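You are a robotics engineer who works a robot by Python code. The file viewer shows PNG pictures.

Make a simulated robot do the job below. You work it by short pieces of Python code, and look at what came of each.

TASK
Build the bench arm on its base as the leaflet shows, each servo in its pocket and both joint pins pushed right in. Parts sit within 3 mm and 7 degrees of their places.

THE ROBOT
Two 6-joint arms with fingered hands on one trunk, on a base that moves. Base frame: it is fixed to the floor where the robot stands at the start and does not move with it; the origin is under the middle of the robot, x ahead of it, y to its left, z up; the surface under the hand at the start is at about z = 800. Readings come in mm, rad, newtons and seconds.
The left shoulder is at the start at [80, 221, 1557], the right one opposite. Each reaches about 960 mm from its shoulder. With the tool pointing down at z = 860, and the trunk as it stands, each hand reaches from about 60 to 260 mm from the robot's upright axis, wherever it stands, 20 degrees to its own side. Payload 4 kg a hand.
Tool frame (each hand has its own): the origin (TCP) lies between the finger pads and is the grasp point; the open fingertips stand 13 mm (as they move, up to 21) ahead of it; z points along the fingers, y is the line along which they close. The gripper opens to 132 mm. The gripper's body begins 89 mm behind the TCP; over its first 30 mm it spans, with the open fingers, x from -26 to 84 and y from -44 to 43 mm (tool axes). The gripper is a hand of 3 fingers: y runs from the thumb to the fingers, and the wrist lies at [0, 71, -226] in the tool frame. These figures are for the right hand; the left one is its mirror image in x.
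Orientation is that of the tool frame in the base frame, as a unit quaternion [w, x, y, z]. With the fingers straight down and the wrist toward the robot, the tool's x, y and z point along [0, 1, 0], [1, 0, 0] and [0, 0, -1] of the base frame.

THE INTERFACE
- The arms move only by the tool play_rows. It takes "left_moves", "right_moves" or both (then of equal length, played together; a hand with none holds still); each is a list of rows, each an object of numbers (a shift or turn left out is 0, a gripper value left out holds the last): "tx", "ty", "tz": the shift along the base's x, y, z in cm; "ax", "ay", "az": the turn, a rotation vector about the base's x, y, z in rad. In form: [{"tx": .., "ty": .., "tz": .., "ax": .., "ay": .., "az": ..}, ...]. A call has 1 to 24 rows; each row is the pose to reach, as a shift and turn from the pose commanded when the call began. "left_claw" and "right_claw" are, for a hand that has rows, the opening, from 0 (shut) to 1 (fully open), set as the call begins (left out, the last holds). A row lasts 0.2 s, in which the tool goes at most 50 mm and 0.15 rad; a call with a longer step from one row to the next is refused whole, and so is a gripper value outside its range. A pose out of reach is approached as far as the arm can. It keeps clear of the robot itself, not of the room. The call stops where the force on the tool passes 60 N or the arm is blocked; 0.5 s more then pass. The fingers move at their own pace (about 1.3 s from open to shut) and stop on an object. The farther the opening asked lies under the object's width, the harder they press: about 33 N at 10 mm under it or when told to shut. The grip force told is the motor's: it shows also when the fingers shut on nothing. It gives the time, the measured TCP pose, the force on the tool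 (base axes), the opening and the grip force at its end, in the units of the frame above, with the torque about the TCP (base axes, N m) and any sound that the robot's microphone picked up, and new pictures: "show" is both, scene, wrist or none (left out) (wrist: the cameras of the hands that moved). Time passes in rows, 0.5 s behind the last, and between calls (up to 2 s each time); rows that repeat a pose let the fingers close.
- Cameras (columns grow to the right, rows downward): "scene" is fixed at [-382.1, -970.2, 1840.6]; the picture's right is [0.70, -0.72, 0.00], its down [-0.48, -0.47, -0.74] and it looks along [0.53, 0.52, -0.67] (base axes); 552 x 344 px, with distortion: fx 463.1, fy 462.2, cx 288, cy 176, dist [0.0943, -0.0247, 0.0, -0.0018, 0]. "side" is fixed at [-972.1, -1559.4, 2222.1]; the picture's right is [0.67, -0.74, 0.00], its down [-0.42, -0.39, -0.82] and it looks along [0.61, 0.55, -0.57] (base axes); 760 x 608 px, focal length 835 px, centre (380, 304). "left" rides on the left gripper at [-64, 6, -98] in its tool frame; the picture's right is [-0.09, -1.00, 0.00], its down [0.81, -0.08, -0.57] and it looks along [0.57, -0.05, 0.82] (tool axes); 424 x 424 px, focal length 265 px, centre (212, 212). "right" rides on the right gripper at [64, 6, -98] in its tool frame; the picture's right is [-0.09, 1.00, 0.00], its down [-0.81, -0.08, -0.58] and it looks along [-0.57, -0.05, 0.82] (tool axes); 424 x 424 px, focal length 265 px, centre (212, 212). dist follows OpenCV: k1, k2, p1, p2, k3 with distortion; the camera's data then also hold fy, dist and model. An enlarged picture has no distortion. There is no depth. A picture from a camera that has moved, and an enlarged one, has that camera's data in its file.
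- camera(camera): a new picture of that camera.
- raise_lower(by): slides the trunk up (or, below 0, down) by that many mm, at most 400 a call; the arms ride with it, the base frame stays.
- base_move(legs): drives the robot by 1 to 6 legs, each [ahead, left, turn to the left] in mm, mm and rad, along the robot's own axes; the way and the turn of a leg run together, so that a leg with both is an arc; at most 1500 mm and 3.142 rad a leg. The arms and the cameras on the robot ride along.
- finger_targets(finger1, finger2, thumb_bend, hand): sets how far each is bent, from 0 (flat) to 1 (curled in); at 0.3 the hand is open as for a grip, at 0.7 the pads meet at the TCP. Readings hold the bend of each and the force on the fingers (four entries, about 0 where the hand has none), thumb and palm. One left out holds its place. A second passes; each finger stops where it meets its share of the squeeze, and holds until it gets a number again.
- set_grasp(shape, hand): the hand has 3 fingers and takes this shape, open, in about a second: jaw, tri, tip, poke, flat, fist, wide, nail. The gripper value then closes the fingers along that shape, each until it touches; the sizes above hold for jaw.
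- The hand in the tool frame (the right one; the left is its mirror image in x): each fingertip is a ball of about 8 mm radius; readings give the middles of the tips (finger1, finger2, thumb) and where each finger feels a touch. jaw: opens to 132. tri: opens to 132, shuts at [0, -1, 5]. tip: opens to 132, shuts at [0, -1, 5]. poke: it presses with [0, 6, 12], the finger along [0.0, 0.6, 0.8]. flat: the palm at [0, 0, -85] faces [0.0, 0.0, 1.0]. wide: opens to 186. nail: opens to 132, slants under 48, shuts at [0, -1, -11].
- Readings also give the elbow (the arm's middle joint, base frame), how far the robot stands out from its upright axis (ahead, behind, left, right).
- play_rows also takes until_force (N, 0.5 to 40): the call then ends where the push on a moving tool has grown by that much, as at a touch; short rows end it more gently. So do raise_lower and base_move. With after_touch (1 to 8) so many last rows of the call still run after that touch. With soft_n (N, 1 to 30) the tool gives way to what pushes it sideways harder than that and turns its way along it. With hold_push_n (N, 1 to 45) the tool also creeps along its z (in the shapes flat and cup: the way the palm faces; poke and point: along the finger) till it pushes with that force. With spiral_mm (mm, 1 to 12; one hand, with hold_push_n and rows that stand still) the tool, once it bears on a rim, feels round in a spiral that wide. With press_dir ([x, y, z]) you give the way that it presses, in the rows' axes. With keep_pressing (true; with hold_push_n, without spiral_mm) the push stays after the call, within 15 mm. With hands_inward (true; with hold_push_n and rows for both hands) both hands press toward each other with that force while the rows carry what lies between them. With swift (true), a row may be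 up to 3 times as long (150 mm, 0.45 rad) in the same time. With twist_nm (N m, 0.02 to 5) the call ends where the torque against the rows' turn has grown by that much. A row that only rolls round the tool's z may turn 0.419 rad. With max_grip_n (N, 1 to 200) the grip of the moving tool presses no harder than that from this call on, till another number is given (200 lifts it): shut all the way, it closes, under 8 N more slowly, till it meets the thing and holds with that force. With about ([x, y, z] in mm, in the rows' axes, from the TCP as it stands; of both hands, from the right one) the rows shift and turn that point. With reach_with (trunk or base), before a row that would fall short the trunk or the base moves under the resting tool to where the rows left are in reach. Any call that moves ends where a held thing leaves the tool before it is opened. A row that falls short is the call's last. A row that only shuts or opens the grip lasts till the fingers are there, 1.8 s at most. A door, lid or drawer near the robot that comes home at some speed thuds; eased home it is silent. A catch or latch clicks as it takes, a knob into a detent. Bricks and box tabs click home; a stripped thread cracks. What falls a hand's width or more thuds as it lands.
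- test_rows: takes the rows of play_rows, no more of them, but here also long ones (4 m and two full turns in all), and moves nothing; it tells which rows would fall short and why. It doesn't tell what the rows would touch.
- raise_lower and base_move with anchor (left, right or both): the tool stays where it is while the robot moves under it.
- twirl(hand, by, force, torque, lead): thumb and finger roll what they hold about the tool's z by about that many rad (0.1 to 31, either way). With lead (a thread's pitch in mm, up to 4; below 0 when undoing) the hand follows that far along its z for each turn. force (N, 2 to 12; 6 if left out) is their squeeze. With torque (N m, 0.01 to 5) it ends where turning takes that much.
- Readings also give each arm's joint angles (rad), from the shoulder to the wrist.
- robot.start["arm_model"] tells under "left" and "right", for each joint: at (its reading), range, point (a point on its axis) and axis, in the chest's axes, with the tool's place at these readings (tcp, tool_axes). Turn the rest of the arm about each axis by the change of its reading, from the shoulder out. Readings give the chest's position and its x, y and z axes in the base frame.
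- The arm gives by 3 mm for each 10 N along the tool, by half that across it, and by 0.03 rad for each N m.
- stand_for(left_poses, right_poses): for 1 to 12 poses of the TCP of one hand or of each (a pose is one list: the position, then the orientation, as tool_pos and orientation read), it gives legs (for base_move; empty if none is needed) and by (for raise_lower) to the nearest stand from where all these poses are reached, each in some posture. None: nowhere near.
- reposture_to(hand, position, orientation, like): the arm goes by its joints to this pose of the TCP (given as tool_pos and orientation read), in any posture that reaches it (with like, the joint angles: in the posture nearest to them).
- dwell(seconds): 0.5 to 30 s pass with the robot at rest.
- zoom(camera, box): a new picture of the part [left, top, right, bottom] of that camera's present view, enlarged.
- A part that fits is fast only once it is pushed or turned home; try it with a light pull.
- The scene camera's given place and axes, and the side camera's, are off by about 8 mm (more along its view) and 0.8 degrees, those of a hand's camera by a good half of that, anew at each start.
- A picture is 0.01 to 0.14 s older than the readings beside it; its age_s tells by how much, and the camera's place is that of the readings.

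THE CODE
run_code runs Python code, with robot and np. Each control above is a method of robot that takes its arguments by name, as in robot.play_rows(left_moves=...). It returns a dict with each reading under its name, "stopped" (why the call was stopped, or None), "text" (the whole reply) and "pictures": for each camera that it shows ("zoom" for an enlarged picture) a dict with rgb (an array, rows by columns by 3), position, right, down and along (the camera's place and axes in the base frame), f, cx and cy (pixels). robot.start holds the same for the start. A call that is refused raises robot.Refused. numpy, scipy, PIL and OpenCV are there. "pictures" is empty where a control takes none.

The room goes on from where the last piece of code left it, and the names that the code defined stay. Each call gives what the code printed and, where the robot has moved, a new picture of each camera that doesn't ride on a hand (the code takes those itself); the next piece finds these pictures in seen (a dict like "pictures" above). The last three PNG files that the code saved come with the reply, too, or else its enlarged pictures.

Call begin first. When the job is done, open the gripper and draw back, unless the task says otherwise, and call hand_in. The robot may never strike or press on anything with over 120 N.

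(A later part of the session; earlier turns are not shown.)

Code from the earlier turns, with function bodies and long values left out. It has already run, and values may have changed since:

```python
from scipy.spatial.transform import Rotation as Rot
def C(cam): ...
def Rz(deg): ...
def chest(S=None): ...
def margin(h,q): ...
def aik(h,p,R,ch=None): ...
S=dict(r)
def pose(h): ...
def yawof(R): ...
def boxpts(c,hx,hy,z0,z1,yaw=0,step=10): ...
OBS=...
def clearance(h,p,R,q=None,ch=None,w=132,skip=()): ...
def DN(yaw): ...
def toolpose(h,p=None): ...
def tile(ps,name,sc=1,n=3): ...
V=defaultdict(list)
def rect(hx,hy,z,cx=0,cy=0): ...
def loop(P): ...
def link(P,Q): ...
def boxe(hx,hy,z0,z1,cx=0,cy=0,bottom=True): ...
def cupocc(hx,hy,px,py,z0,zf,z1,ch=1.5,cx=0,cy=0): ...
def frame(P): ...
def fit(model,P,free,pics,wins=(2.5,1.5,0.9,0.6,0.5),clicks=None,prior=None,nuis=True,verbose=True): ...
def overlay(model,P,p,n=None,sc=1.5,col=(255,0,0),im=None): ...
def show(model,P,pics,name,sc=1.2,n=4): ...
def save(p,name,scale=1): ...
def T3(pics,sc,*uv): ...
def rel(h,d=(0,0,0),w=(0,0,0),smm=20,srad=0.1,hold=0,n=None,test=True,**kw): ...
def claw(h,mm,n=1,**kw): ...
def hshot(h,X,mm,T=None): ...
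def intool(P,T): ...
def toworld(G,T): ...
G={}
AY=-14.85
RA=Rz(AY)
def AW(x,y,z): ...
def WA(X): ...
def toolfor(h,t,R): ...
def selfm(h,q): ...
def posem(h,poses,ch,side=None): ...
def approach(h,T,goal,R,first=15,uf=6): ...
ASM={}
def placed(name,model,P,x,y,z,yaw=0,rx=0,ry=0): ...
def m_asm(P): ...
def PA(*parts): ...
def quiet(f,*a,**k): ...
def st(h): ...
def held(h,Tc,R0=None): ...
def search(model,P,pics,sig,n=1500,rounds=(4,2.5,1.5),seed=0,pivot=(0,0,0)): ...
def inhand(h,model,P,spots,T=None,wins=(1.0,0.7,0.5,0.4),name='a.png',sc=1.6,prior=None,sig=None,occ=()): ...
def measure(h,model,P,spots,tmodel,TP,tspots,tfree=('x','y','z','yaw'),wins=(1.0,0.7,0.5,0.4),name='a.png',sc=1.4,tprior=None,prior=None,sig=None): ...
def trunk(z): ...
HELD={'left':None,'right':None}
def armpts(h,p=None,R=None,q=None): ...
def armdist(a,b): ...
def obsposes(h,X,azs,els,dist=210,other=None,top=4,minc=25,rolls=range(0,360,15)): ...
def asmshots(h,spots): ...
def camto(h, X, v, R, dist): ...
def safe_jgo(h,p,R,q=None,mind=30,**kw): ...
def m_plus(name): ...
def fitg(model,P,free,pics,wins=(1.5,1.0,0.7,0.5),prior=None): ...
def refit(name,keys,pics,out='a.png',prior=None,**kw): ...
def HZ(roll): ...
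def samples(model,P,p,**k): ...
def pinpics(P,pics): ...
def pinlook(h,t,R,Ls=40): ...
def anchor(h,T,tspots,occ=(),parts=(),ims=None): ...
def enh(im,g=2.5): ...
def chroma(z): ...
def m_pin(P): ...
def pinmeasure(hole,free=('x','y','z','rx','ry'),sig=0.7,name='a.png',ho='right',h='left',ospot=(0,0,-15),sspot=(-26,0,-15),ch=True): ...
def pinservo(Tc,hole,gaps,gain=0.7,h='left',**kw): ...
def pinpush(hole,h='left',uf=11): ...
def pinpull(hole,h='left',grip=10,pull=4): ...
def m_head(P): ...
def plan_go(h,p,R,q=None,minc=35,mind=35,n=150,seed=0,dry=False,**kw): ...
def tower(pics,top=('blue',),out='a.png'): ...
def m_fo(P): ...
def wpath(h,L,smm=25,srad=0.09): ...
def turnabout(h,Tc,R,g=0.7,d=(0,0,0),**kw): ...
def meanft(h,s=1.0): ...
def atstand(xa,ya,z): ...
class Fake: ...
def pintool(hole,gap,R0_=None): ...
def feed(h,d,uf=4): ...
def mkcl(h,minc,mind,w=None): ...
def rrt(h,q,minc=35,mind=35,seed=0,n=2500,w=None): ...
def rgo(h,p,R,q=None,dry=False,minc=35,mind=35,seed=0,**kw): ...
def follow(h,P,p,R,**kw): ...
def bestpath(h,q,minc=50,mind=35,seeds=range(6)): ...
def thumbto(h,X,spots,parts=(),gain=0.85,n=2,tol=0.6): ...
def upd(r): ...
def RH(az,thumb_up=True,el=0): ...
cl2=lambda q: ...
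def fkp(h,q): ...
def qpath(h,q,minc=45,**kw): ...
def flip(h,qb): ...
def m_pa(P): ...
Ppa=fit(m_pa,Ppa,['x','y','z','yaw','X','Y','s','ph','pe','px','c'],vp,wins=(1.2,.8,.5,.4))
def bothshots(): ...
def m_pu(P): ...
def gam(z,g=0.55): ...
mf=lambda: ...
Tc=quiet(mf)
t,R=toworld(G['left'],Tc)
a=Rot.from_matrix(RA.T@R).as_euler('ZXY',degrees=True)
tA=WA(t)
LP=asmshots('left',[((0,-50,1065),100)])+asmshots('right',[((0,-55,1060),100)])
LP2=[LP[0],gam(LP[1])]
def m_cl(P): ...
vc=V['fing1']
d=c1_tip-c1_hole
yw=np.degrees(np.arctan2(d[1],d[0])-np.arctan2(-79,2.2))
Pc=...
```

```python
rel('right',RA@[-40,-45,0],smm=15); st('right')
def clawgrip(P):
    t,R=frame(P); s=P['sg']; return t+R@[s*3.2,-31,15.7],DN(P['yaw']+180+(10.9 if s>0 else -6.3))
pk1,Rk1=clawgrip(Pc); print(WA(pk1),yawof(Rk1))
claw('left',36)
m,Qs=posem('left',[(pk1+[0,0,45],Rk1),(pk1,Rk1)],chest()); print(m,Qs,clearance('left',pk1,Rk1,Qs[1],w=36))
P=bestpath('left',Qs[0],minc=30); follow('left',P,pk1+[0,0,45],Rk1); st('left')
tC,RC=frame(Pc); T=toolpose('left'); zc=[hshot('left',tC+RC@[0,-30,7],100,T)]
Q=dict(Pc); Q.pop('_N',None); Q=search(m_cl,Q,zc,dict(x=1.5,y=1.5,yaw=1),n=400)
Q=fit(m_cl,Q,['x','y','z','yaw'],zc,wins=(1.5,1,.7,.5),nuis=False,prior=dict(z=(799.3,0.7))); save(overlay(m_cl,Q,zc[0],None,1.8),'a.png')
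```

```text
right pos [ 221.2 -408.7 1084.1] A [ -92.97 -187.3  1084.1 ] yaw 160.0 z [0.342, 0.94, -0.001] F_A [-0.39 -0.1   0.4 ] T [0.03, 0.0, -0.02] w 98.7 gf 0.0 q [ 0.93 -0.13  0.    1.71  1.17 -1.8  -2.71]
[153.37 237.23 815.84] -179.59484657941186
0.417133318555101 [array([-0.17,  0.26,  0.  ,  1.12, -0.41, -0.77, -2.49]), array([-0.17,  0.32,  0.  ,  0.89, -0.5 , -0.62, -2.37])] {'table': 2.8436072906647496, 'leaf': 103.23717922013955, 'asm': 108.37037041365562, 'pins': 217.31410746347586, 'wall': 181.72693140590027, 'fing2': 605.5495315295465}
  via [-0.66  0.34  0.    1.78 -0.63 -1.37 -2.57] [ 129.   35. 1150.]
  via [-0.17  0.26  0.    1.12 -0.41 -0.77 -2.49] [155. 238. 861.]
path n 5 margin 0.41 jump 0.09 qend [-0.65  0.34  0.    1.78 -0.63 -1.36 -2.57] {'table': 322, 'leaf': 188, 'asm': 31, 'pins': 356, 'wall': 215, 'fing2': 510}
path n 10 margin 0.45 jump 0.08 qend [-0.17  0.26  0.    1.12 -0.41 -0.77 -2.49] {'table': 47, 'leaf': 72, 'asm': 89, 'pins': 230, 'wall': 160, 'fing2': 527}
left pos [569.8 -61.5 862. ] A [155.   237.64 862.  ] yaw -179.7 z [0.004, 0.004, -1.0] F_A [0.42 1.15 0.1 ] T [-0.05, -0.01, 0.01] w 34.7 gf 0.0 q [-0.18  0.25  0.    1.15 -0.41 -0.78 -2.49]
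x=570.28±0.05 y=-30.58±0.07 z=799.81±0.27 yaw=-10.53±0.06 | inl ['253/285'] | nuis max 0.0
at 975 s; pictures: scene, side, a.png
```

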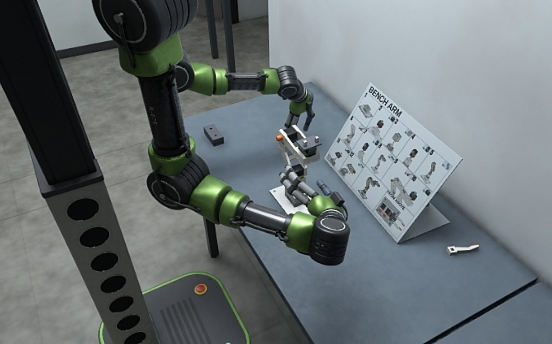

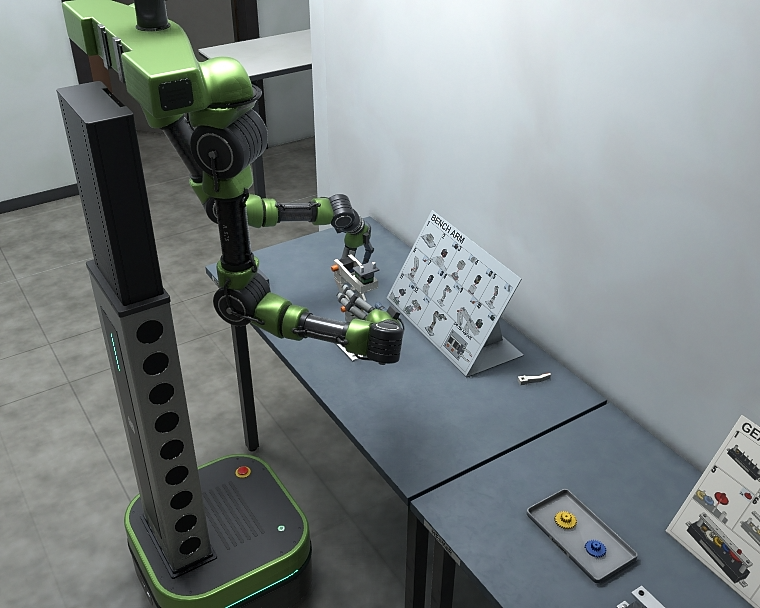

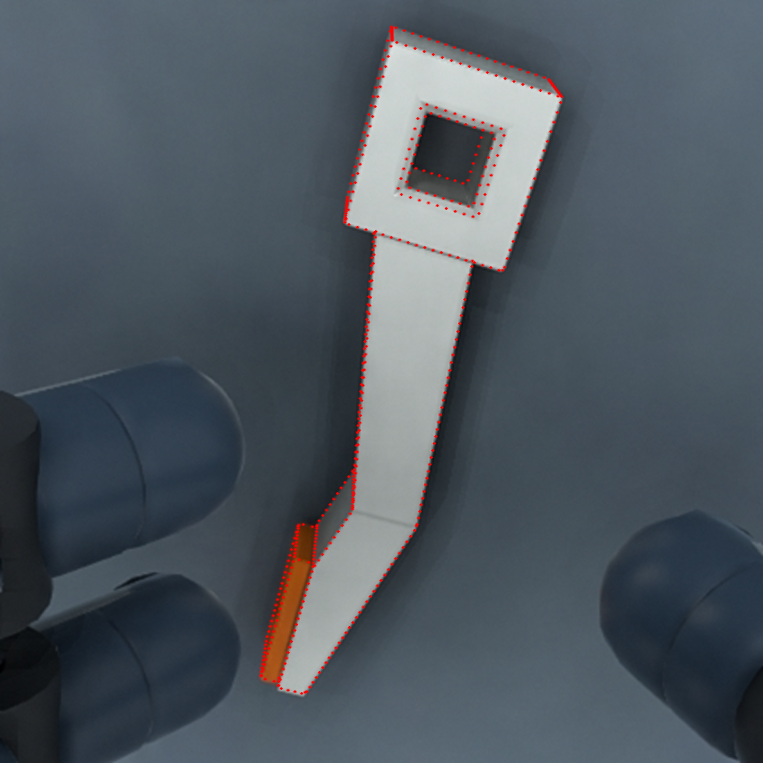

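```python
import inspect
for k in ['x','y','z','yaw']: Pc[k]=float(Q[k])
g,Rg=clawgrip(Pc); print(g,WA(g),T[0],pose('left')[0]); print(Rg.round(3)); print(T[1].round(3))
print({k:S[k] for k in S if k not in('text','pictures')} if isinstance(S,dict) else S)
t,R=frame(Pc)
z=hshot('left',t+R@[0,-30,7],130,T)
tile([overlay(m_cl,Pc,z,None,1.5), C('left')['rgb']],'a.png')
```

```text
[567.76 -61.64 815.51] [153.06 236.99 815.51] [569.51 -60.96 862.1 ] [569.8 -61.5 862. ]
[[ 0.01 -1.    0.  ]
 [-1.   -0.01  0.  ]
 [ 0.    0.   -1.  ]]
[[ 0.01 -1.    0.  ]
 [-1.   -0.01  0.  ]
 [-0.   -0.   -1.  ]]
{'stopped': None, 'time': 975.3, 'left_tool_pos': [569.8, -61.5, 862.0], 'left_orientation': [-0.003, 0.709, -0.705, 0.0], 'left_wrist_force': [0.7, 1.0, 0.1], 'left_mean force': [-0.15, 0.06, 0.0], 'left_wrist_torque': [-0.05, -0.01, 0.01], 'left_gripper_width': 34.7, 'left_gripper_force': 0.0, 'left_shape': 'jaw', 'left_bend': [0.59, 0.59, 0.6], 'left_finger forces': [0.0, 0.0, 0.0, 0.1, 0.0, 0.0], 'left_fingertips': [[-13.1, 27.1, 5.0], [11.5, 25.7, 6.1], [0.3, -27.0, 3.6]], 'left_joint angles': [-0.18, 0.248, 0.0, 1.147, -0.41, -0.784, -2.491], 'left_elbow': [197.5, 78.8, 1184.4], 'right_tool_pos': [221.3, -407.8, 1084.8], 'right_orientation': [0.421, -0.203, 0.678, 0.568], 'right_wrist_force': [0.4, 0.3, -0.2], 'right_mean force': [0.19, -0.22, 0.22], 'right_wrist_torque': [-0.01, 0.01, 0.0], 'right_gripper_width': 98.7, 'right_gripper_force': 0.0, 'right_shape': 'jaw', 'right_bend': [0.4, 0.4, 0.4], 'right_finger forces': [0.0, 0.1, 0.0, 0.1, 0.0, 0.0], 'right_fingertips': [[11.9, 57.6, 4.0], [-12.0, 57.7, 4.9], [-0.2, -59.1, 3.2]], 'right_joint angles': [0.929, -0.126, 0.0, 1.707, 1.166, -1.806, -2.716], 'right_elbow': [-36.7, -281.7, 1163.4], 'trunk travel left (down, up)': [-792.0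, 48.0], 'robot x, y, heading': [-52.8, -55.9, -0.266], 'stands out': [670.0, 290.0, 303.0, 551.0], 'chest position': [-50.4, -58.0, 1539.1], 'chest axes': [[0.9657, -0.2597, -0.0019], [0.2597, 0.9657, 0.0005], [0.0017, -0.0009, 1.0]], "right joints allow a turn about the tool's z of": [0.524, -0.349], '_last': {'stopped': None, 'text': 'time: 975.3\nleft_tool_pos: [569.8, -61.5, 862.0]\nleft_orientation: [-0.003, 0.709, -0.705, 0.0]\nleft_wrist_force: [0.7, 1.0, 0.1]\nleft_mean force: [-0.15, 0.06, 0.0]\nleft_wrist_torque: [-0.05, -0.01, 0.01]\nleft_gripper_width: 34.7\nleft_gripper_force: 0.0\nleft_shape: jaw\nleft_bend: [0.59, 0.59, 0.6]\nleft_finger forces: [0.0, 0.0, 0.0, 0.1, 0.0, 0.0]\nleft_fingertips: [[-13.1, 27.1, 5.0], [11.5, 25.7, 6.1], [0.3, -27.0, 3.6]]\nleft_joint angles: [-0.18, 0.248, 0.0, 1.147, -0.41, -0.784, -2.491]\nleft_elbow: [197.5, 78.8, 1184.4]\nright_tool_pos: [221.3, -407.8, 1084.8]\nright_orientation: [0.421, -0.203, 0.678, 0.568]\nright_wrist_force: [0.4, 0.3, -0.2]\nright_mean force: [0.19, -0.22, 0.22]\nright_wrist_torque: [-0.01, 0.01, 0.0]\nright_gripper_width: 98.7\nright_gripper_force: 0.0\nright_shape: jaw\nright_bend: [0.4, 0.4, 0.4]\nright_finger forces: [0.0, 0.1, 0.0, 0.1, 0.0, 0.0]\nright_fingertips: [[11.9, 57.6, 4.0], [-12.0, 57.7, 4.9], [-0.2, -59.1, 3.2]]\nright_joint angles: [0.929, -0.126, 0.0, 1.707, 1.166, -1.806, -2.716]\nright_elbow: [-36.7, -281.7, 1163.4]\ntrunk travel left (down, up): [-792.0, 48.0]\nrobot x, y, heading: [-52.8, -55.9, -0.266]\nstands out: [670.0, 290.0, 303.0, 551.0]\nchest position: [-50.4, -58.0, 1539.1]\nchest axes: [[0.9657, -0.2597, -0.0019], [0.2597, 0.9657, 0.0005], [0.0017, -0.0009, 1.0]]', 'time': 975.3, 'left_tool_pos': [569.8, -61.5, 862.0], 'left_orientation': [-0.003, 0.709, -0.705, 0.0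], 'left_wrist_force': [0.7, 1.0, 0.1], 'left_mean force': [-0.15, 0.06, 0.0], 'left_wrist_torque': [-0.05, -0.01, 0.01], 'left_gripper_width': 34.7, 'left_gripper_force': 0.0, 'left_shape': 'jaw', 'left_bend': [0.59, 0.59, 0.6], 'left_finger forces': [0.0, 0.0, 0.0, 0.1, 0.0, 0.0], 'left_fingertips': [[-13.1, 27.1, 5.0], [11.5, 25.7, 6.1], [0.3, -27.0, 3.6]], 'left_joint angles': [-0.18, 0.248, 0.0, 1.147, -0.41, -0.784, -2.491], 'left_elbow': [197.5, 78.8, 1184.4], 'right_tool_pos': [221.3, -407.8, 1084.8], 'right_orientation': [0.421, -0.203, 0.678, 0.568], 'right_wrist_force': [0.4, 0.3, -0.2], 'right_mean force': [0.19, -0.22, 0.22], 'right_wrist_torque': [-0.01, 0.01, 0.0], 'right_gripper_width': 98.7, 'right_gripper_force': 0.0, 'right_shape': 'jaw', 'right_bend': [0.4, 0.4, 0.4], 'right_finger forces': [0.0, 0.1, 0.0, 0.1, 0.0, 0.0], 'right_fingertips': [[11.9, 57.6, 4.0], [-12.0, 57.7, 4.9], [-0.2, -59.1, 3.2]], 'right_joint angles': [0.929, -0.126, 0.0, 1.707, 1.166, -1.806, -2.716], 'right_elbow': [-36.7, -281.7, 1163.4], 'trunk travel left (down, up)': [-792.0, 48.0], 'robot x, y, heading': [-52.8, -55.9, -0.266], 'stands out': [670.0, 290.0, 303.0, 551.0], 'chest position': [-50.4, -58.0, 1539.1], 'chest axes': [[0.9657, -0.2597, -0.0019], [0.2597, 0.9657, 0.0005], [0.0017, -0.0009, 1.0]], 'pictures': {}}, 'right hand out of reach, approached as far as the arm can': "row 1 (row 1: the arm would meet the robot's body; short by 15.0 mm and 0.07 rad)", "left joints allow a turn about the tool's z of": [0.175, -1.571], 'right_touch': [None, [-11.6, 22.2, 15.3], [0.7, -23.9, 14.8]], 'heard': 'snap', 'stopped in row 7 (right hand)': "the force on the tool changed by as much as was asked; the commanded pose now lies on the row's line, as far along as the tool got",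 'left_touch': [[-11.2, 26.6, 5.3], [11.3, 27.5, 4.3], [0.2, -28.2, 3.7]], 'stopped in row 8 (left hand)': "the force on the tool changed by as much as was asked; the commanded pose now lies on the row's line, as far along as the tool got", 'stopped in row 8 (right hand)': "the force on the tool changed by as much as was asked; the commanded pose now lies on the row's line, as far along as the tool got", 'stopped in row 5 (left hand)': "the force on the tool changed by as much as was asked; the commanded pose now lies on the row's line, as far along as the tool got", 'stopped in row 9 (left hand)': "the force on the tool changed by as much as was asked; the commanded pose now lies on the row's line, as far along as the tool got", 'stopped in row 17 (left hand)': "the force on the tool changed by as much as was asked; the commanded pose now lies on the row's line, as far along as the tool got", 'stopped in row 9 (right hand)': "the force on the tool changed by as much as was asked; the commanded pose now lies on the row's line, as far along as the tool got", 'stopped in row 6 (left hand)': "the force on the tool changed by as much as was asked; the commanded pose now lies on the row's line, as far along as the tool got", 'stopped in row 7 (left hand)': "the force on the tool changed by as much as was asked; the commanded pose now lies on the row's line, as far along as the tool got", 'stopped in row 18 (left hand)': "the force on the tool changed by as much as was asked; the commanded pose now lies on the row's line, as far along as the tool got", 'stopped in row 12 (right hand)': "the force on the tool changed by as much as was asked; the commanded pose now lies on the row's line, as far along as the tool got", 'stopped in row 10 (right hand)': "the force on the tool changed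 by as much as was asked; the commanded pose now lies on the row's line, as far along as the tool got", 'stopped in row 11 (right hand)': "the force on the tool changed by as much as was asked; the commanded pose now lies on the row's line, as far along as the tool got", 'stopped in row 16 (right hand)': "the force on the tool changed by as much as was asked; the commanded pose now lies on the row's line, as far along as the tool got", 'stopped in row 11 (left hand)': "the force on the tool changed by as much as was asked; the commanded pose now lies on the row's line, as far along as the tool got", 'stopped in row 13 (left hand)': "the force on the tool changed by as much as was asked; the commanded pose now lies on the row's line, as far along as the tool got"}
at 975 s; pictures: a.png
```

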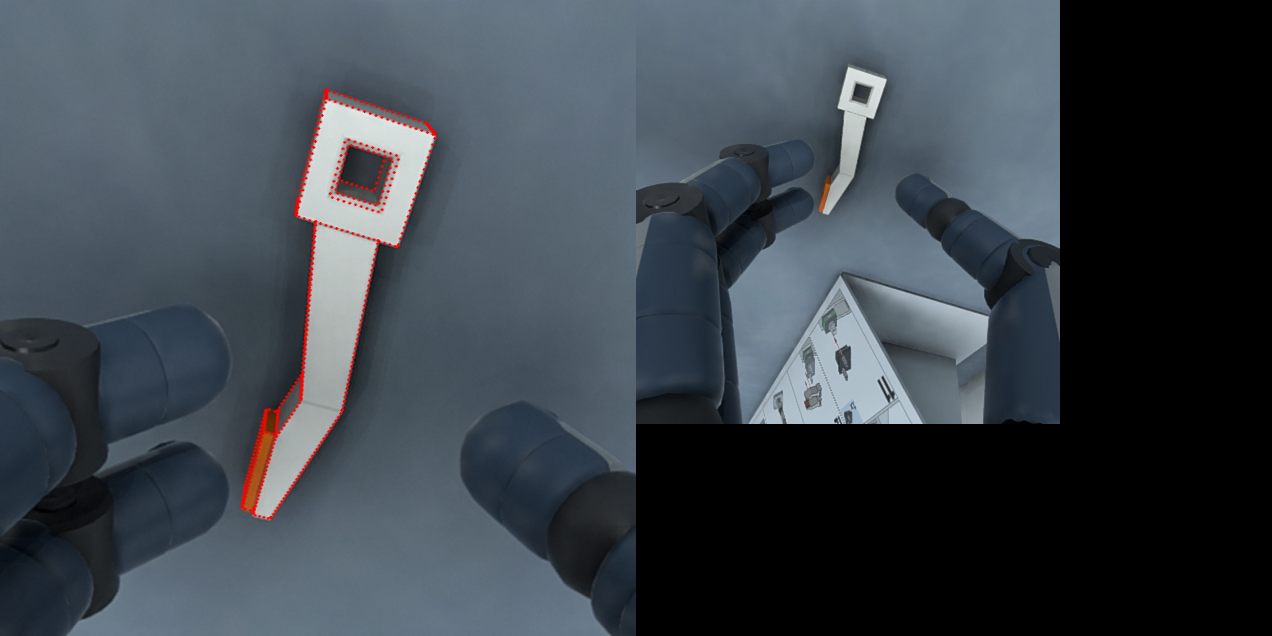

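```python
approach('left',T,g,Rg,first=14,uf=4)
print(S['stopped'])
T2=toolpose('left'); G['left']=intool(Pc,T2); print(G['left'][0], T2[0]-g)
sp_cl=[((0,-8,7),60),((2,-50,7),75)]
Q,zs=inhand('left',m_cl,Pc,sp_cl,T=T2,sig=0.8)
t,R=toworld(G['left'],T2); print(t,np.degrees(Rot.from_matrix(R).as_rotvec()))
```

```text
approach [ -1.75  -0.68 -46.59] [-0.2   0.22  0.06]
left pos [567.3 -62.2 814.6] A [152.76 236.33 814.6 ] yaw -179.6 z [-0.001, -0.001, -1.0] F_A [-1.49  0.54  2.  ] T [0.04, 0.01, 0.02] w 34.7 gf 0.0 q [-0.18  0.3   0.    0.92 -0.48 -0.63 -2.38]
None
[-31.32  -4.2   15.08] [-1.46 -0.26 -0.57]
x=1.40±0.08 y=-0.83±0.12 z=-0.62±0.29 yaw=-0.03±0.09 rx=-0.30±0.28 ry=-3.40±0.25 | inl ['157/185', '137/172'] | nuis max 0.0
  in tool [-30.24  -5.42  15.7 ] axes [[0.189, -0.982, -0.015], [-0.98, -0.189, 0.059], [-0.061, 0.004, -0.998]]
[571.5  -31.65 799.18] [ -0.62  -3.36 -10.54]
at 979 s; pictures: scene, side, a.png
```

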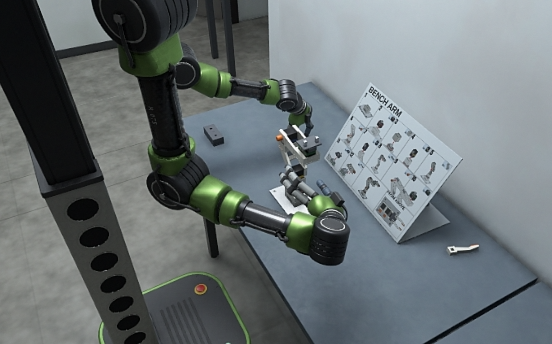

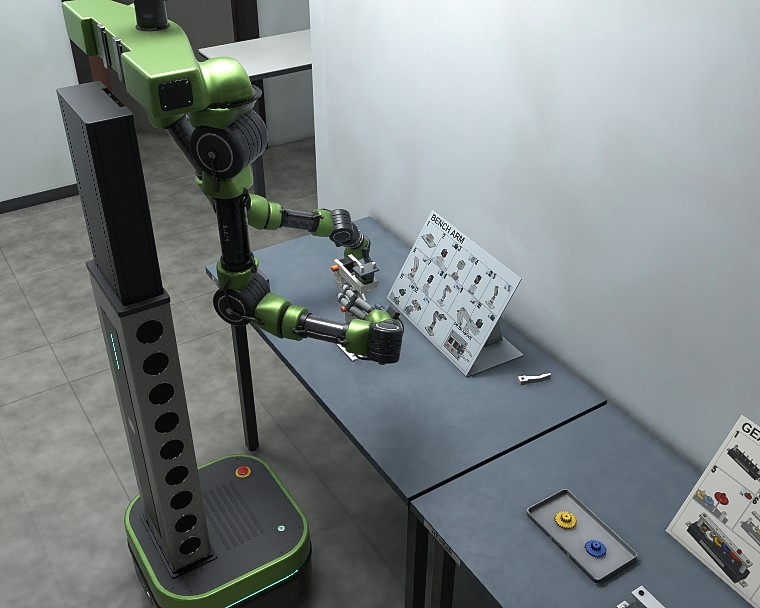

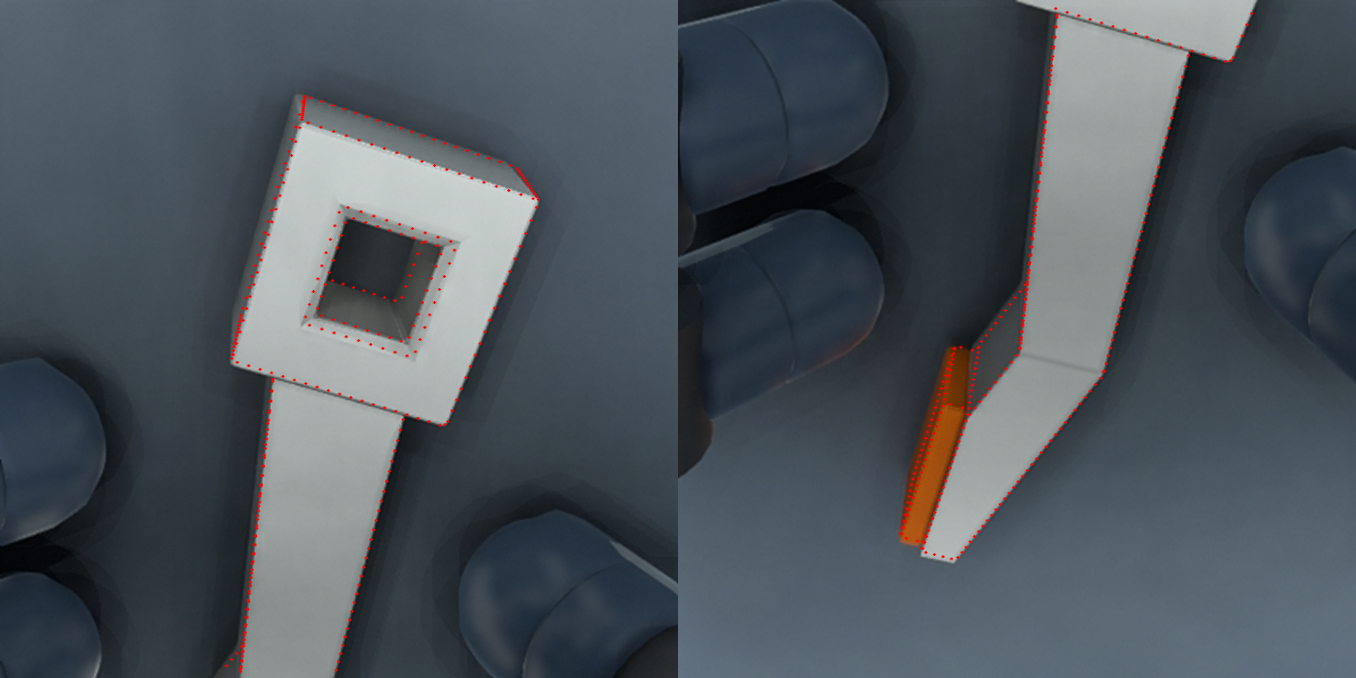

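```python
print(meanft('left',1.0))
G['left']=intool(Pc,T2)
Q,zs=inhand('left',m_cl,Pc,sp_cl,T=T2,prior=dict(rx=(0,0.1),ry=(0,0.1)),wins=(1.2,0.8,0.5,0.4))
t,R=toworld(G['left'],T2); print(t,np.degrees(Rot.from_matrix(R).as_rotvec()))
print(T2[1].T@(t+R@[3.2,-31,7]-T2[0]))
```

```text
meanF_A [-0.34  0.04  2.37] T_A [-0.012, -0.034, -0.01]
(array([-0.34,  0.04,  2.37]), array([-0.01, -0.03, -0.01]))
x=-0.15±0.05 y=-0.42±0.07 z=0.09±0.20 yaw=0.02±0.06 rx=-0.01±0.09 ry=-0.03±0.09 | inl ['182/187', '159/171'] | nuis max 0.0
  in tool [-30.94  -3.97  14.99] axes [[0.188, -0.982, 0.001], [-0.982, -0.188, 0.002], [-0.002, -0.002, -1.0]]
[570.05 -30.96 799.9 ] [ -0.01  -0.03 -10.51]
[ 0.12 -1.25  8.03]
at 980 s; pictures: scene, side, a.png
```

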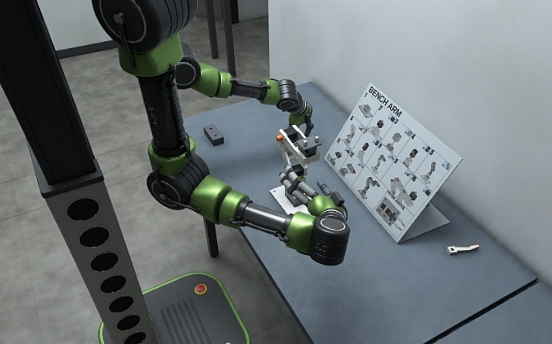

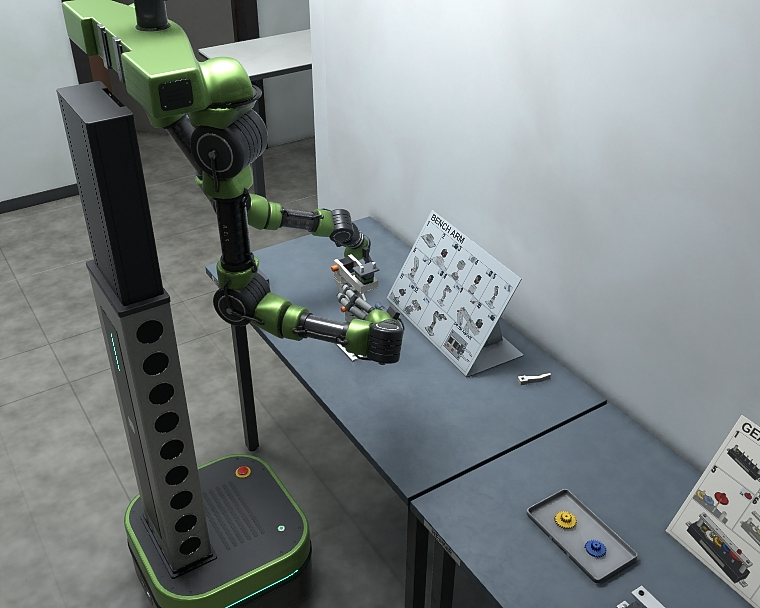

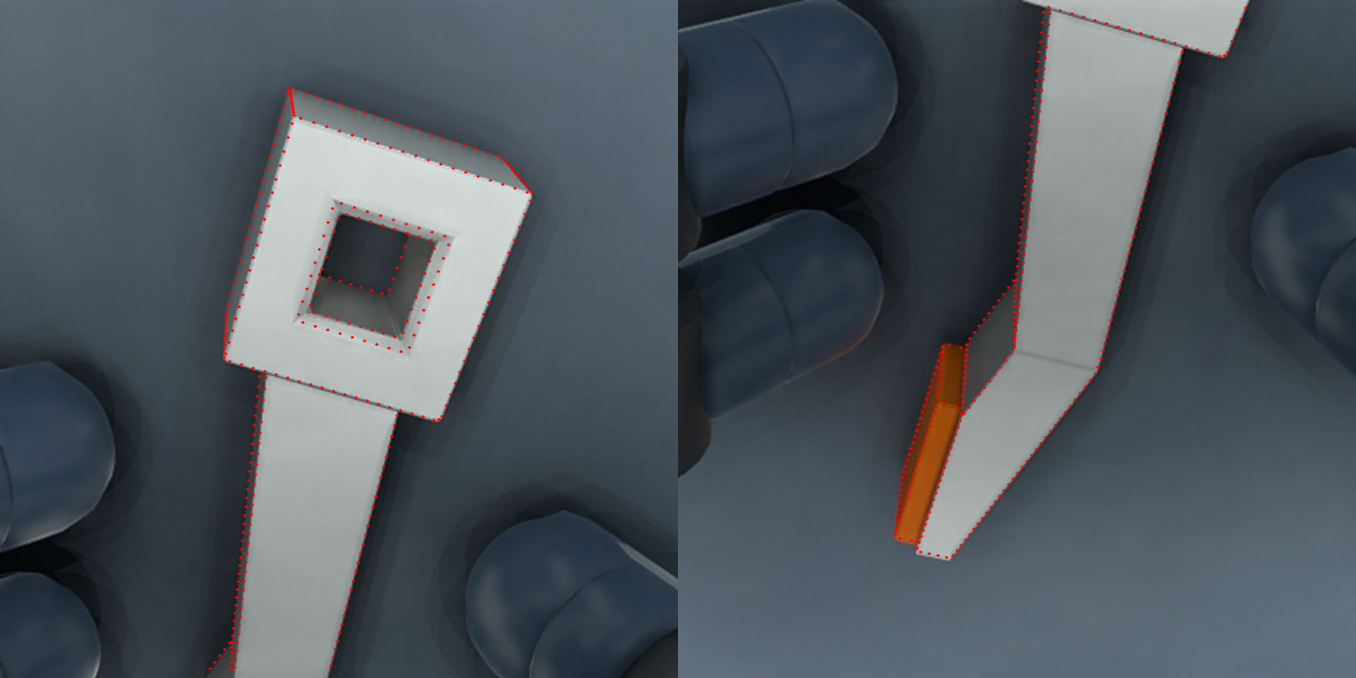

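```python
rel('left',T2[1]@[0,-0.5,0]+np.array([0,0,0.5]),hold=1); print(meanft('left',0.5))
claw('left',0,6,max_grip_n=5); st('left'); print(S['left_fingertips'],S.get('left_touch'),S['left_finger forces'])
claw('left',0,4,max_grip_n=14); st('left'); print(S['left_fingertips'],S.get('left_touch'),S['left_finger forces'])
T2=toolpose('left'); G['left']=intool(Pc,T2)
Q,zs=inhand('left',m_cl,Pc,sp_cl,T=T2,sig=0.6,wins=(1.0,0.7,0.5,0.4))
t,R=toworld(G['left'],T2); print(t,np.degrees(Rot.from_matrix(R).as_rotvec()))
```

```text
meanF_A [0.13 0.33 0.49] T_A [0.034, -0.012, 0.01]
(array([0.13, 0.33, 0.49]), array([ 0.03, -0.01,  0.01]))
left pos [567.6 -61.2 814.7] A [152.8  237.37 814.7 ] yaw -179.6 z [-0.001, -0.001, -1.0] F_A [ 0.6 -1.5 -0.4] T [0.01, 0.02, 0.0] w 5.4 gf 4.9 q [-0.18  0.3   0.    0.92 -0.48 -0.64 -2.38]
[[-12.0, 10.1, 6.4], [12.5, 10.2, 4.9], [-0.6, -12.0, 4.1]] [[-12.2, 4.4, 3.8], [12.1, 3.7, 5.3], [-0.3, -6.2, 5.3]] [3.1, 2.5, 0.0, 0.1, 5.8, 0.1]
left pos [567.6 -61.2 814.7] A [152.8  237.37 814.7 ] yaw -179.6 z [-0.001, -0.001, -1.0] F_A [0.21 0.37 0.3 ] T [-0.02, 0.02, -0.02] w 5.9 gf 13.8 q [-0.18  0.3   0.    0.92 -0.48 -0.64 -2.38]
[[-12.0, 10.0, 5.1], [12.5, 10.2, 4.9], [-0.1, -12.8, 2.9]] [[-11.6, 4.9, 5.0], [11.8, 5.0, 5.0], [-0.3, -4.6, 3.9]] [7.7, 6.5, 0.0, 0.1, 14.1, 0.1]
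x=0.33±0.08 y=0.27±0.09 z=0.69±0.27 yaw=0.29±0.08 rx=0.17±0.23 ry=-3.56±0.40 | inl ['144/145', '77/78'] | nuis max 0.0
  in tool [-31.02  -4.    14.33] axes [[0.184, -0.983, -0.006], [-0.981, -0.185, 0.064], [-0.064, -0.006, -0.998]]
[570.65 -30.37 800.5 ] [ -0.15  -3.56 -10.24]
at 984 s; pictures: scene, side, a.png
```

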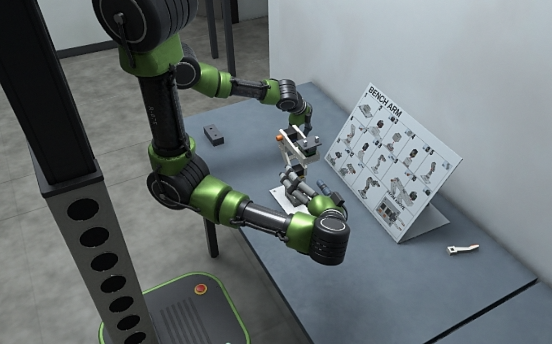

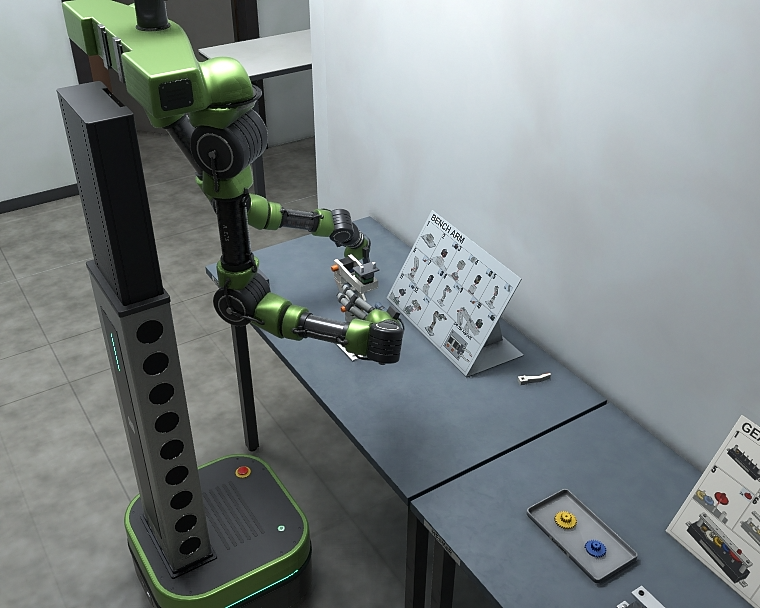

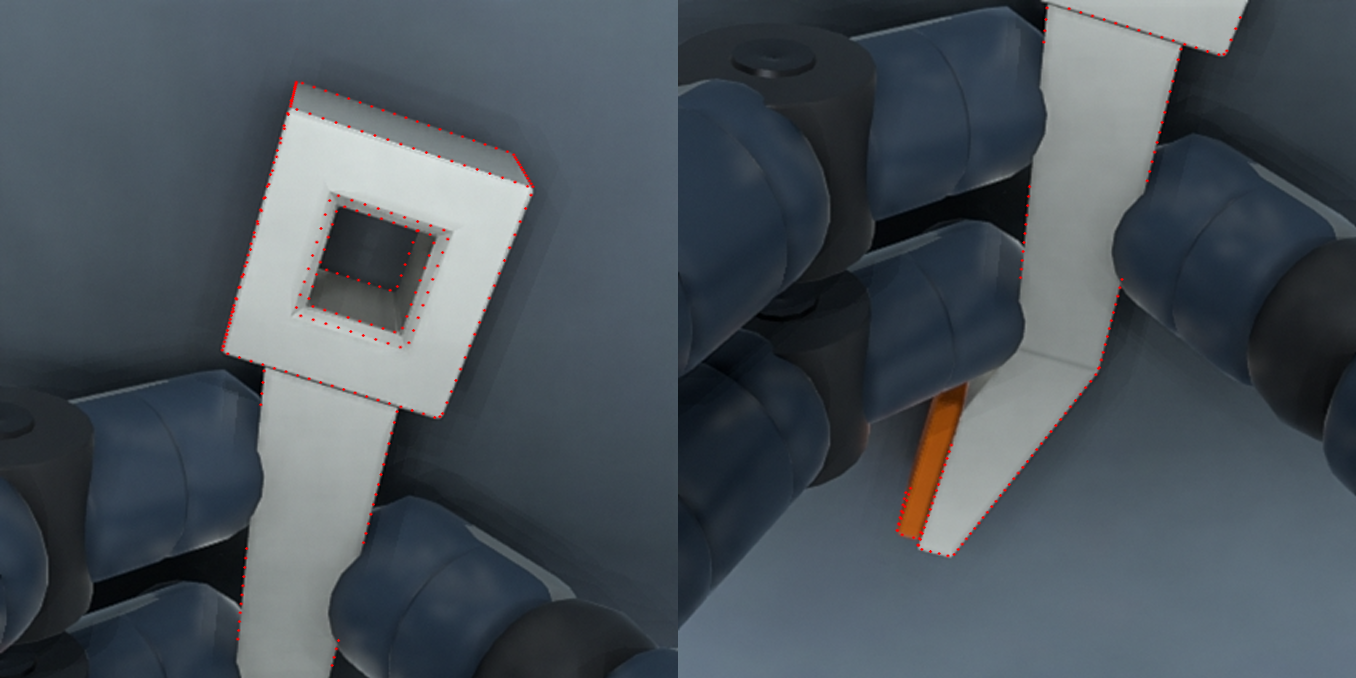

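```python
rel('left',(0,0,25),smm=8); rel('left',(0,0,45),smm=20,hold=1); st('left')
Q,zs=inhand('left',m_cl,Pc,sp_cl,sig=0.6,wins=(1.0,0.7,0.5,0.4))
print(S['left_fingertips'],S.get('left_touch'),S['left_finger forces'])
print(OBS['asm'])
```

```text
left pos [567.7 -62.1 884.7] A [153.13 236.52 884.7 ] yaw -179.6 z [0.0, -0.003, -1.0] F_A [0.53 0.35 0.2 ] T [0.0, -0.02, -0.02] w 5.9 gf 13.7 q [-0.18  0.23  0.    1.25 -0.37 -0.86 -2.54]
x=0.08±0.07 y=0.04±0.09 z=-0.04±0.26 yaw=-0.06±0.07 rx=0.16±0.24 ry=-0.09±0.39 | inl ['141/144', '74/75'] | nuis max 0.0
  in tool [-31.04  -4.08  14.37] axes [[0.185, -0.983, -0.004], [-0.98, -0.185, 0.066], [-0.066, -0.008, -0.998]]
[[-12.0, 10.0, 5.1], [12.5, 10.2, 4.9], [-0.1, -12.8, 2.9]] [[-11.5, 5.6, 4.8], [12.0, 4.8, 4.6], [0.1, -5.3, 4.2]] [7.9, 6.5, 0.0, 0.0, 14.1, 0.0]
[[ 328.89 -275.55  800.  ]
 [ 328.89 -275.55  809.43]
 [ 328.89 -275.55  818.86]
 ...
 [ 363.93 -318.98 1075.  ]
 [ 363.93 -318.98 1084.  ]
 [ 363.93 -318.98 1093.  ]]
at 986 s; pictures: scene, side, a.png
```

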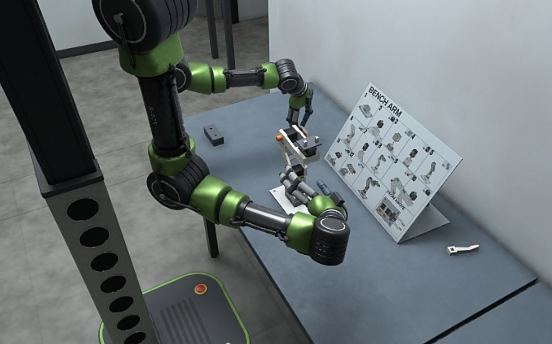

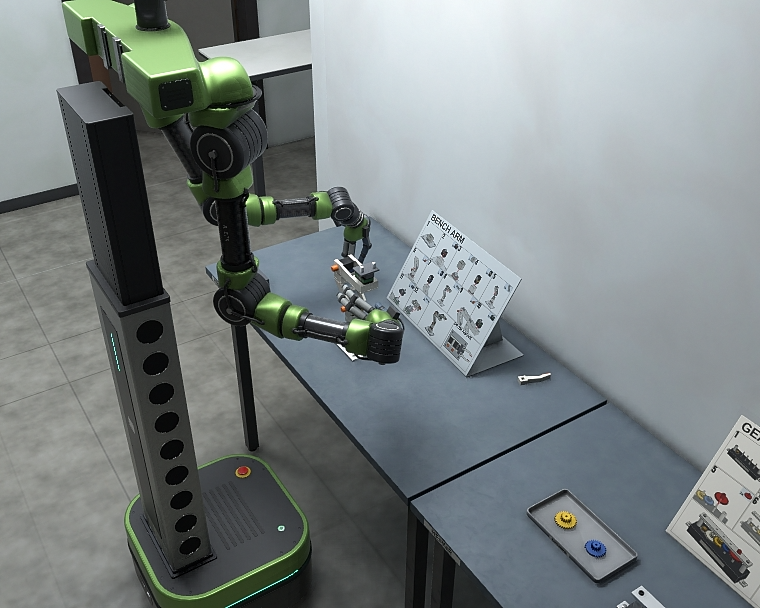

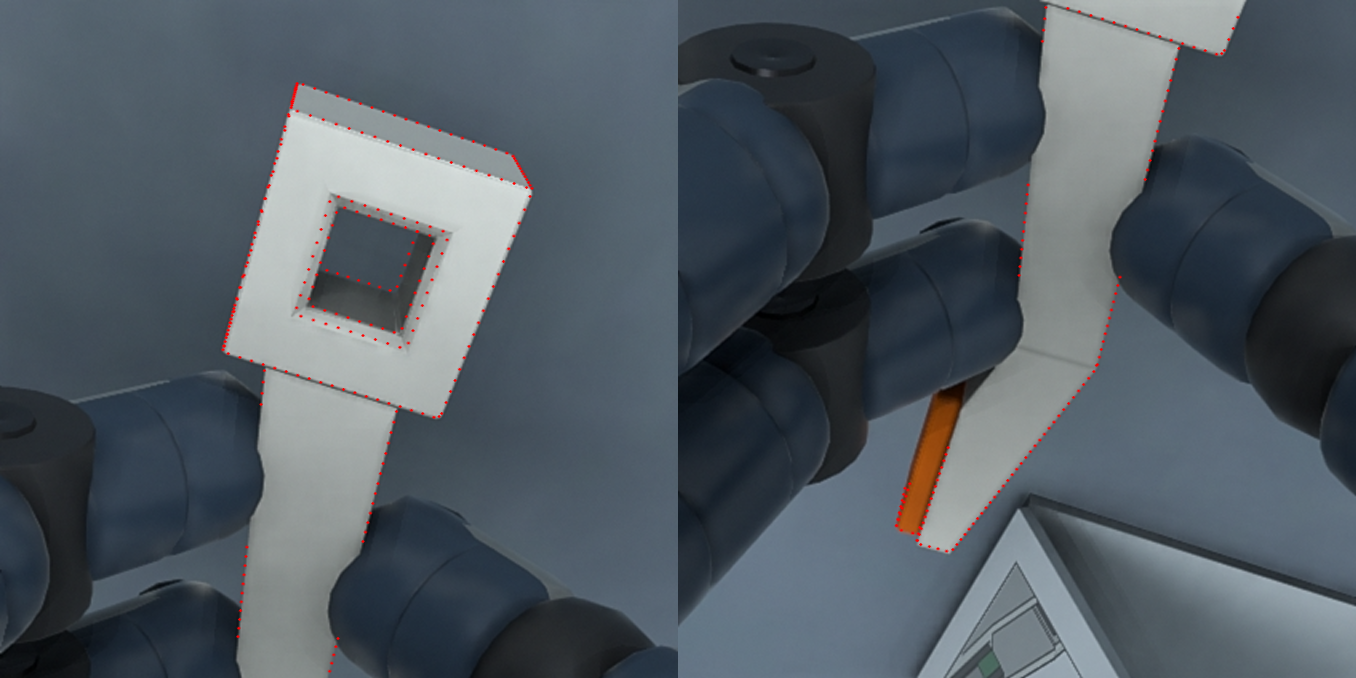

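```python
print(ASM['palm'][1] if 'palm' in ASM else ASM.keys())
HELD['left']=np.array([[0,0,7,16],[2,-22,7,11],[5,-42,7,11],[2,-60,7,11],[0,-74,7,10]],float)
Rcl=RA@Rz(-0.6)
for z in (1125,1095,1075):
    p,R=toolfor('left',AW(17.55,-67.8,z),Rcl); qs=aik('left',p,R)
    for q in qs[:2]: print(z,WA(p),q,round(margin('left',q),2),round(selfm('left',q),2),clearance('left',p,R,q,w=10),armdist(armpts('left',p,R,q),armpts('right')))
```

```text
{'X': np.float64(55.08158949126388), 'Y': np.float64(41.302342717771275), 'y0': 11.65, 't': np.float64(4.166003745138975), 's': np.float64(7.901856415537133), 'ph': np.float64(17.409181434408488), 'c': np.float64(0.9935416886284055), 'pe': np.float64(11.711896315550804), 'px': np.float64(17.871412356237478), 'yaw': np.float64(-0.643278876590151), 'rx': np.float64(0.6122687906807576), 'ry': np.float64(0.7198188601770213), 'x': np.float64(-0.17202637982299707), 'y': np.float64(-49.64671422151185), 'z': np.float64(1075.0372917461204), 'k': 23.2, 'H': 17.3, 'q': 14.2, 'cs': 1.5, 'ys': 0, 'fx': 23.8}
1125 [  19.92  -98.97 1139.49] [-0.88  0.51  0.    1.59 -0.56 -1.72 -2.27] 0.28 2.17 {'table': 316.0, 'leaf': 267.77088395883663, 'asm': 23.42540424650076, 'pins': 415.15143561558335, 'wall': 311.23905794035505, 'fing2': 465.45787821187787} 94.44848420596045
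1125 [  19.92  -98.97 1139.49] [-0.88  0.51  0.    1.59  2.59  1.72  0.87] 0.28 2.17 {'table': 316.0, 'leaf': 267.77088395883663, 'asm': 23.42540424650076, 'pins': 415.15143561558335, 'wall': 311.23905794035505, 'fing2': 465.45787821187787} 94.44848420596045
1095 [  19.92  -98.97 1109.49] [-0.88  0.48  0.    1.54 -0.55 -1.66 -2.23] 0.35 2.11 {'table': 286.0, 'leaf': 252.82938472014462, 'asm': -5.305959603592278, 'pins': 407.7078435166588, 'wall': 310.9462141247021, 'fing2': 446.0045986103001} 74.98392593980994
1095 [  19.92  -98.97 1109.49] [-0.88  0.48  0.    1.54  2.59  1.66  0.91] 0.27 2.11 {'table': 286.0, 'leaf': 252.82938472014462, 'asm': -5.305959603592278, 'pins': 407.7078435166588, 'wall': 310.9462141247021, 'fing2': 446.0045986103001} 74.98392593980994
1075 [  19.92  -98.97 1089.49] [-0.88  0.46  0.    1.51 -0.55 -1.62 -2.21] 0.39 2.08 {'table': 266.0, 'leaf': 242.9049417866635, 'asm': -9.88751278119944, 'pins': 403.6506508375316, 'wall': 310.84452485035405, 'fing2': 433.68929889477937} 65.5478489957781
1075 [  19.92  -98.97 1089.49] [-0.88  0.46  0.    1.51  2.59  1.62  0.94] 0.27 2.08 {'table': 266.0, 'leaf': 242.9049417866635, 'asm': -9.88751278119944, 'pins': 403.6506508375316, 'wall': 310.84452485035405, 'fing2': 433.68929889477937} 65.5478489957781
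at 986 s; pictures: none, as the robot has not moved
```

```python
p,R=toolfor('left',AW(17.55,-67.8,1150),Rcl); q=aik('left',p,R)[0]; print(q,margin('left',q))
P=bestpath('left',q,minc=40,mind=35)
follow('left',P,p,R); st('left')
Q,zs=inhand('left',m_cl,Pc,sp_cl,wins=(1.0,0.7,0.5,0.4))
```

```text
[-0.88  0.54  0.    1.62 -0.56 -1.77 -2.3 ] 0.23241136845167865
  via [-0.69  0.47  0.    1.56 -0.58 -1.52 -2.41] [ 117.  -12. 1121.]
  via [-0.88  0.54  0.    1.62 -0.56 -1.77 -2.3 ] [  22.  -98. 1164.]
path n 10 margin 0.49 jump 0.07 qend [-0.68  0.47  0.    1.56 -0.58 -1.5  -2.41] {'table': 85, 'leaf': 73, 'asm': 74, 'pins': 265, 'wall': 163, 'fing2': 460}
path n 4 margin 0.23 jump 0.07 qend [-0.88  0.53  0.    1.62 -0.56 -1.77 -2.3 ] {'table': 307, 'leaf': 204, 'asm': 43, 'pins': 393, 'wall': 238, 'fing2': 460}
left pos [ 354.  -351.6 1165.5] A [  20.76  -98.08 1165.5 ] yaw 175.1 z [-0.062, 0.008, -0.998] F_A [0.45 0.64 0.9 ] T [0.03, -0.01, 0.02] w 4.6 gf 14.2 q [-0.89  0.53  0.    1.64 -0.56 -1.79 -2.31]
x=0.44±0.08 y=0.05±0.10 z=-0.39±0.27 yaw=0.47±0.07 rx=0.17±0.26 ry=0.11±0.40 | inl ['139/142', '73/77'] | nuis max 0.0
  in tool [-31.01  -4.55  14.73] axes [[0.177, -0.984, -0.001], [-0.982, -0.177, 0.065], [-0.064, -0.011, -0.998]]
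at 991 s; pictures: scene, side, a.png
```

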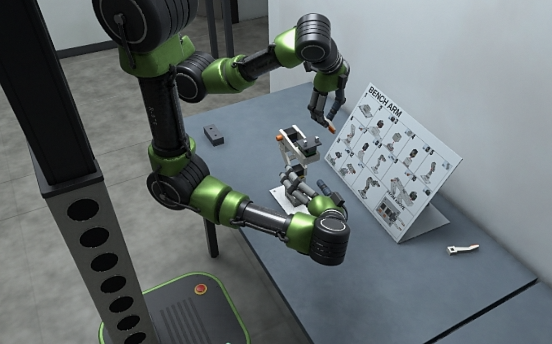

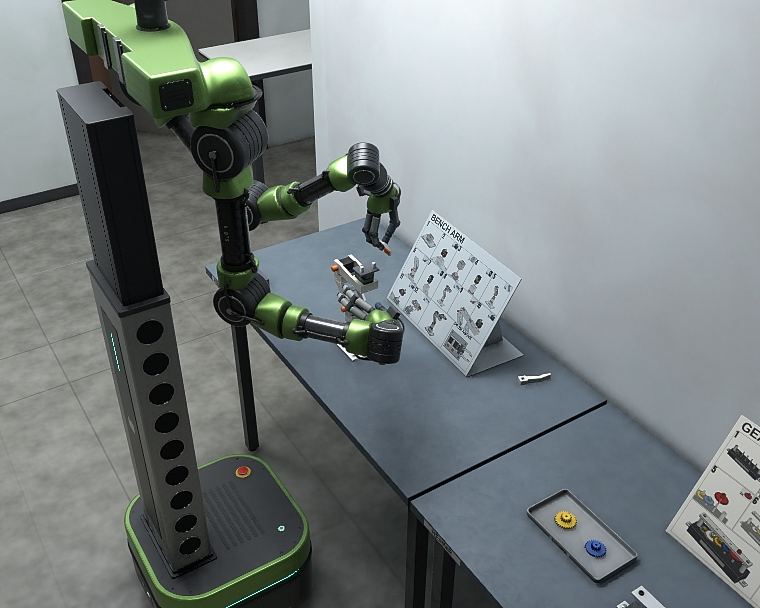

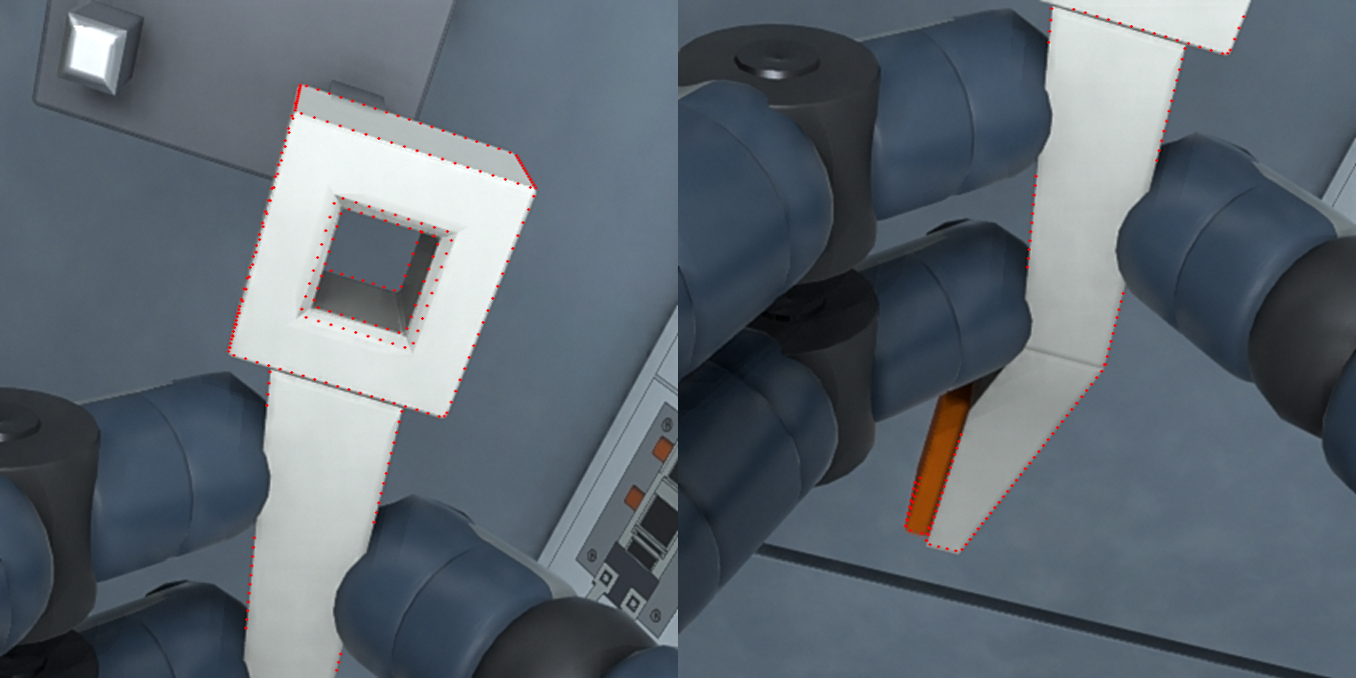

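```python
sp_palm=[((0,-58,1078),85),((0,-20,1045),110)]
mf=lambda: measure('left',m_cl,Pc,sp_cl,m_asm,PA('palm','green','fore'),sp_palm,sc=1.1)
Tc=quiet(mf); held('left',Tc,Rcl); print(quiet.out)
import glob,os
print(sorted(glob.glob('*.png'),key=os.path.getmtime))
```

```text
held A [  18.72  -65.57 1151.3 ] rot [ 0.17 -0.06  0.09] inl [" ['140/142', '72/77'] ", " ['227/307', '216/305'] "]
x=-0.01±0.08 y=0.01±0.10 z=0.02±0.27 yaw=0.02±0.07 rx=-0.01±0.26 ry=-0.02±0.40 | inl ['140/142', '72/77'] | nuis max 0.0
  in tool [-31.02  -4.54  14.71] axes [[0.177, -0.984, -0.001], [-0.982, -0.177, 0.065], [-0.064, -0.011, -0.998]]
x=-0.16±0.07 y=-1.08±0.02 z=-1.07±0.16 yaw=0.23±0.07 | inl ['227/307', '216/305'] | nuis max 0.0
  held in A: [  18.72  -65.57 1151.3 ] rot(deg, A axes) [ 0.17 -0.06 -0.51]

['t1.png', 'c.png', 'b.png', 'a.png']
at 991 s; pictures: a.png
```

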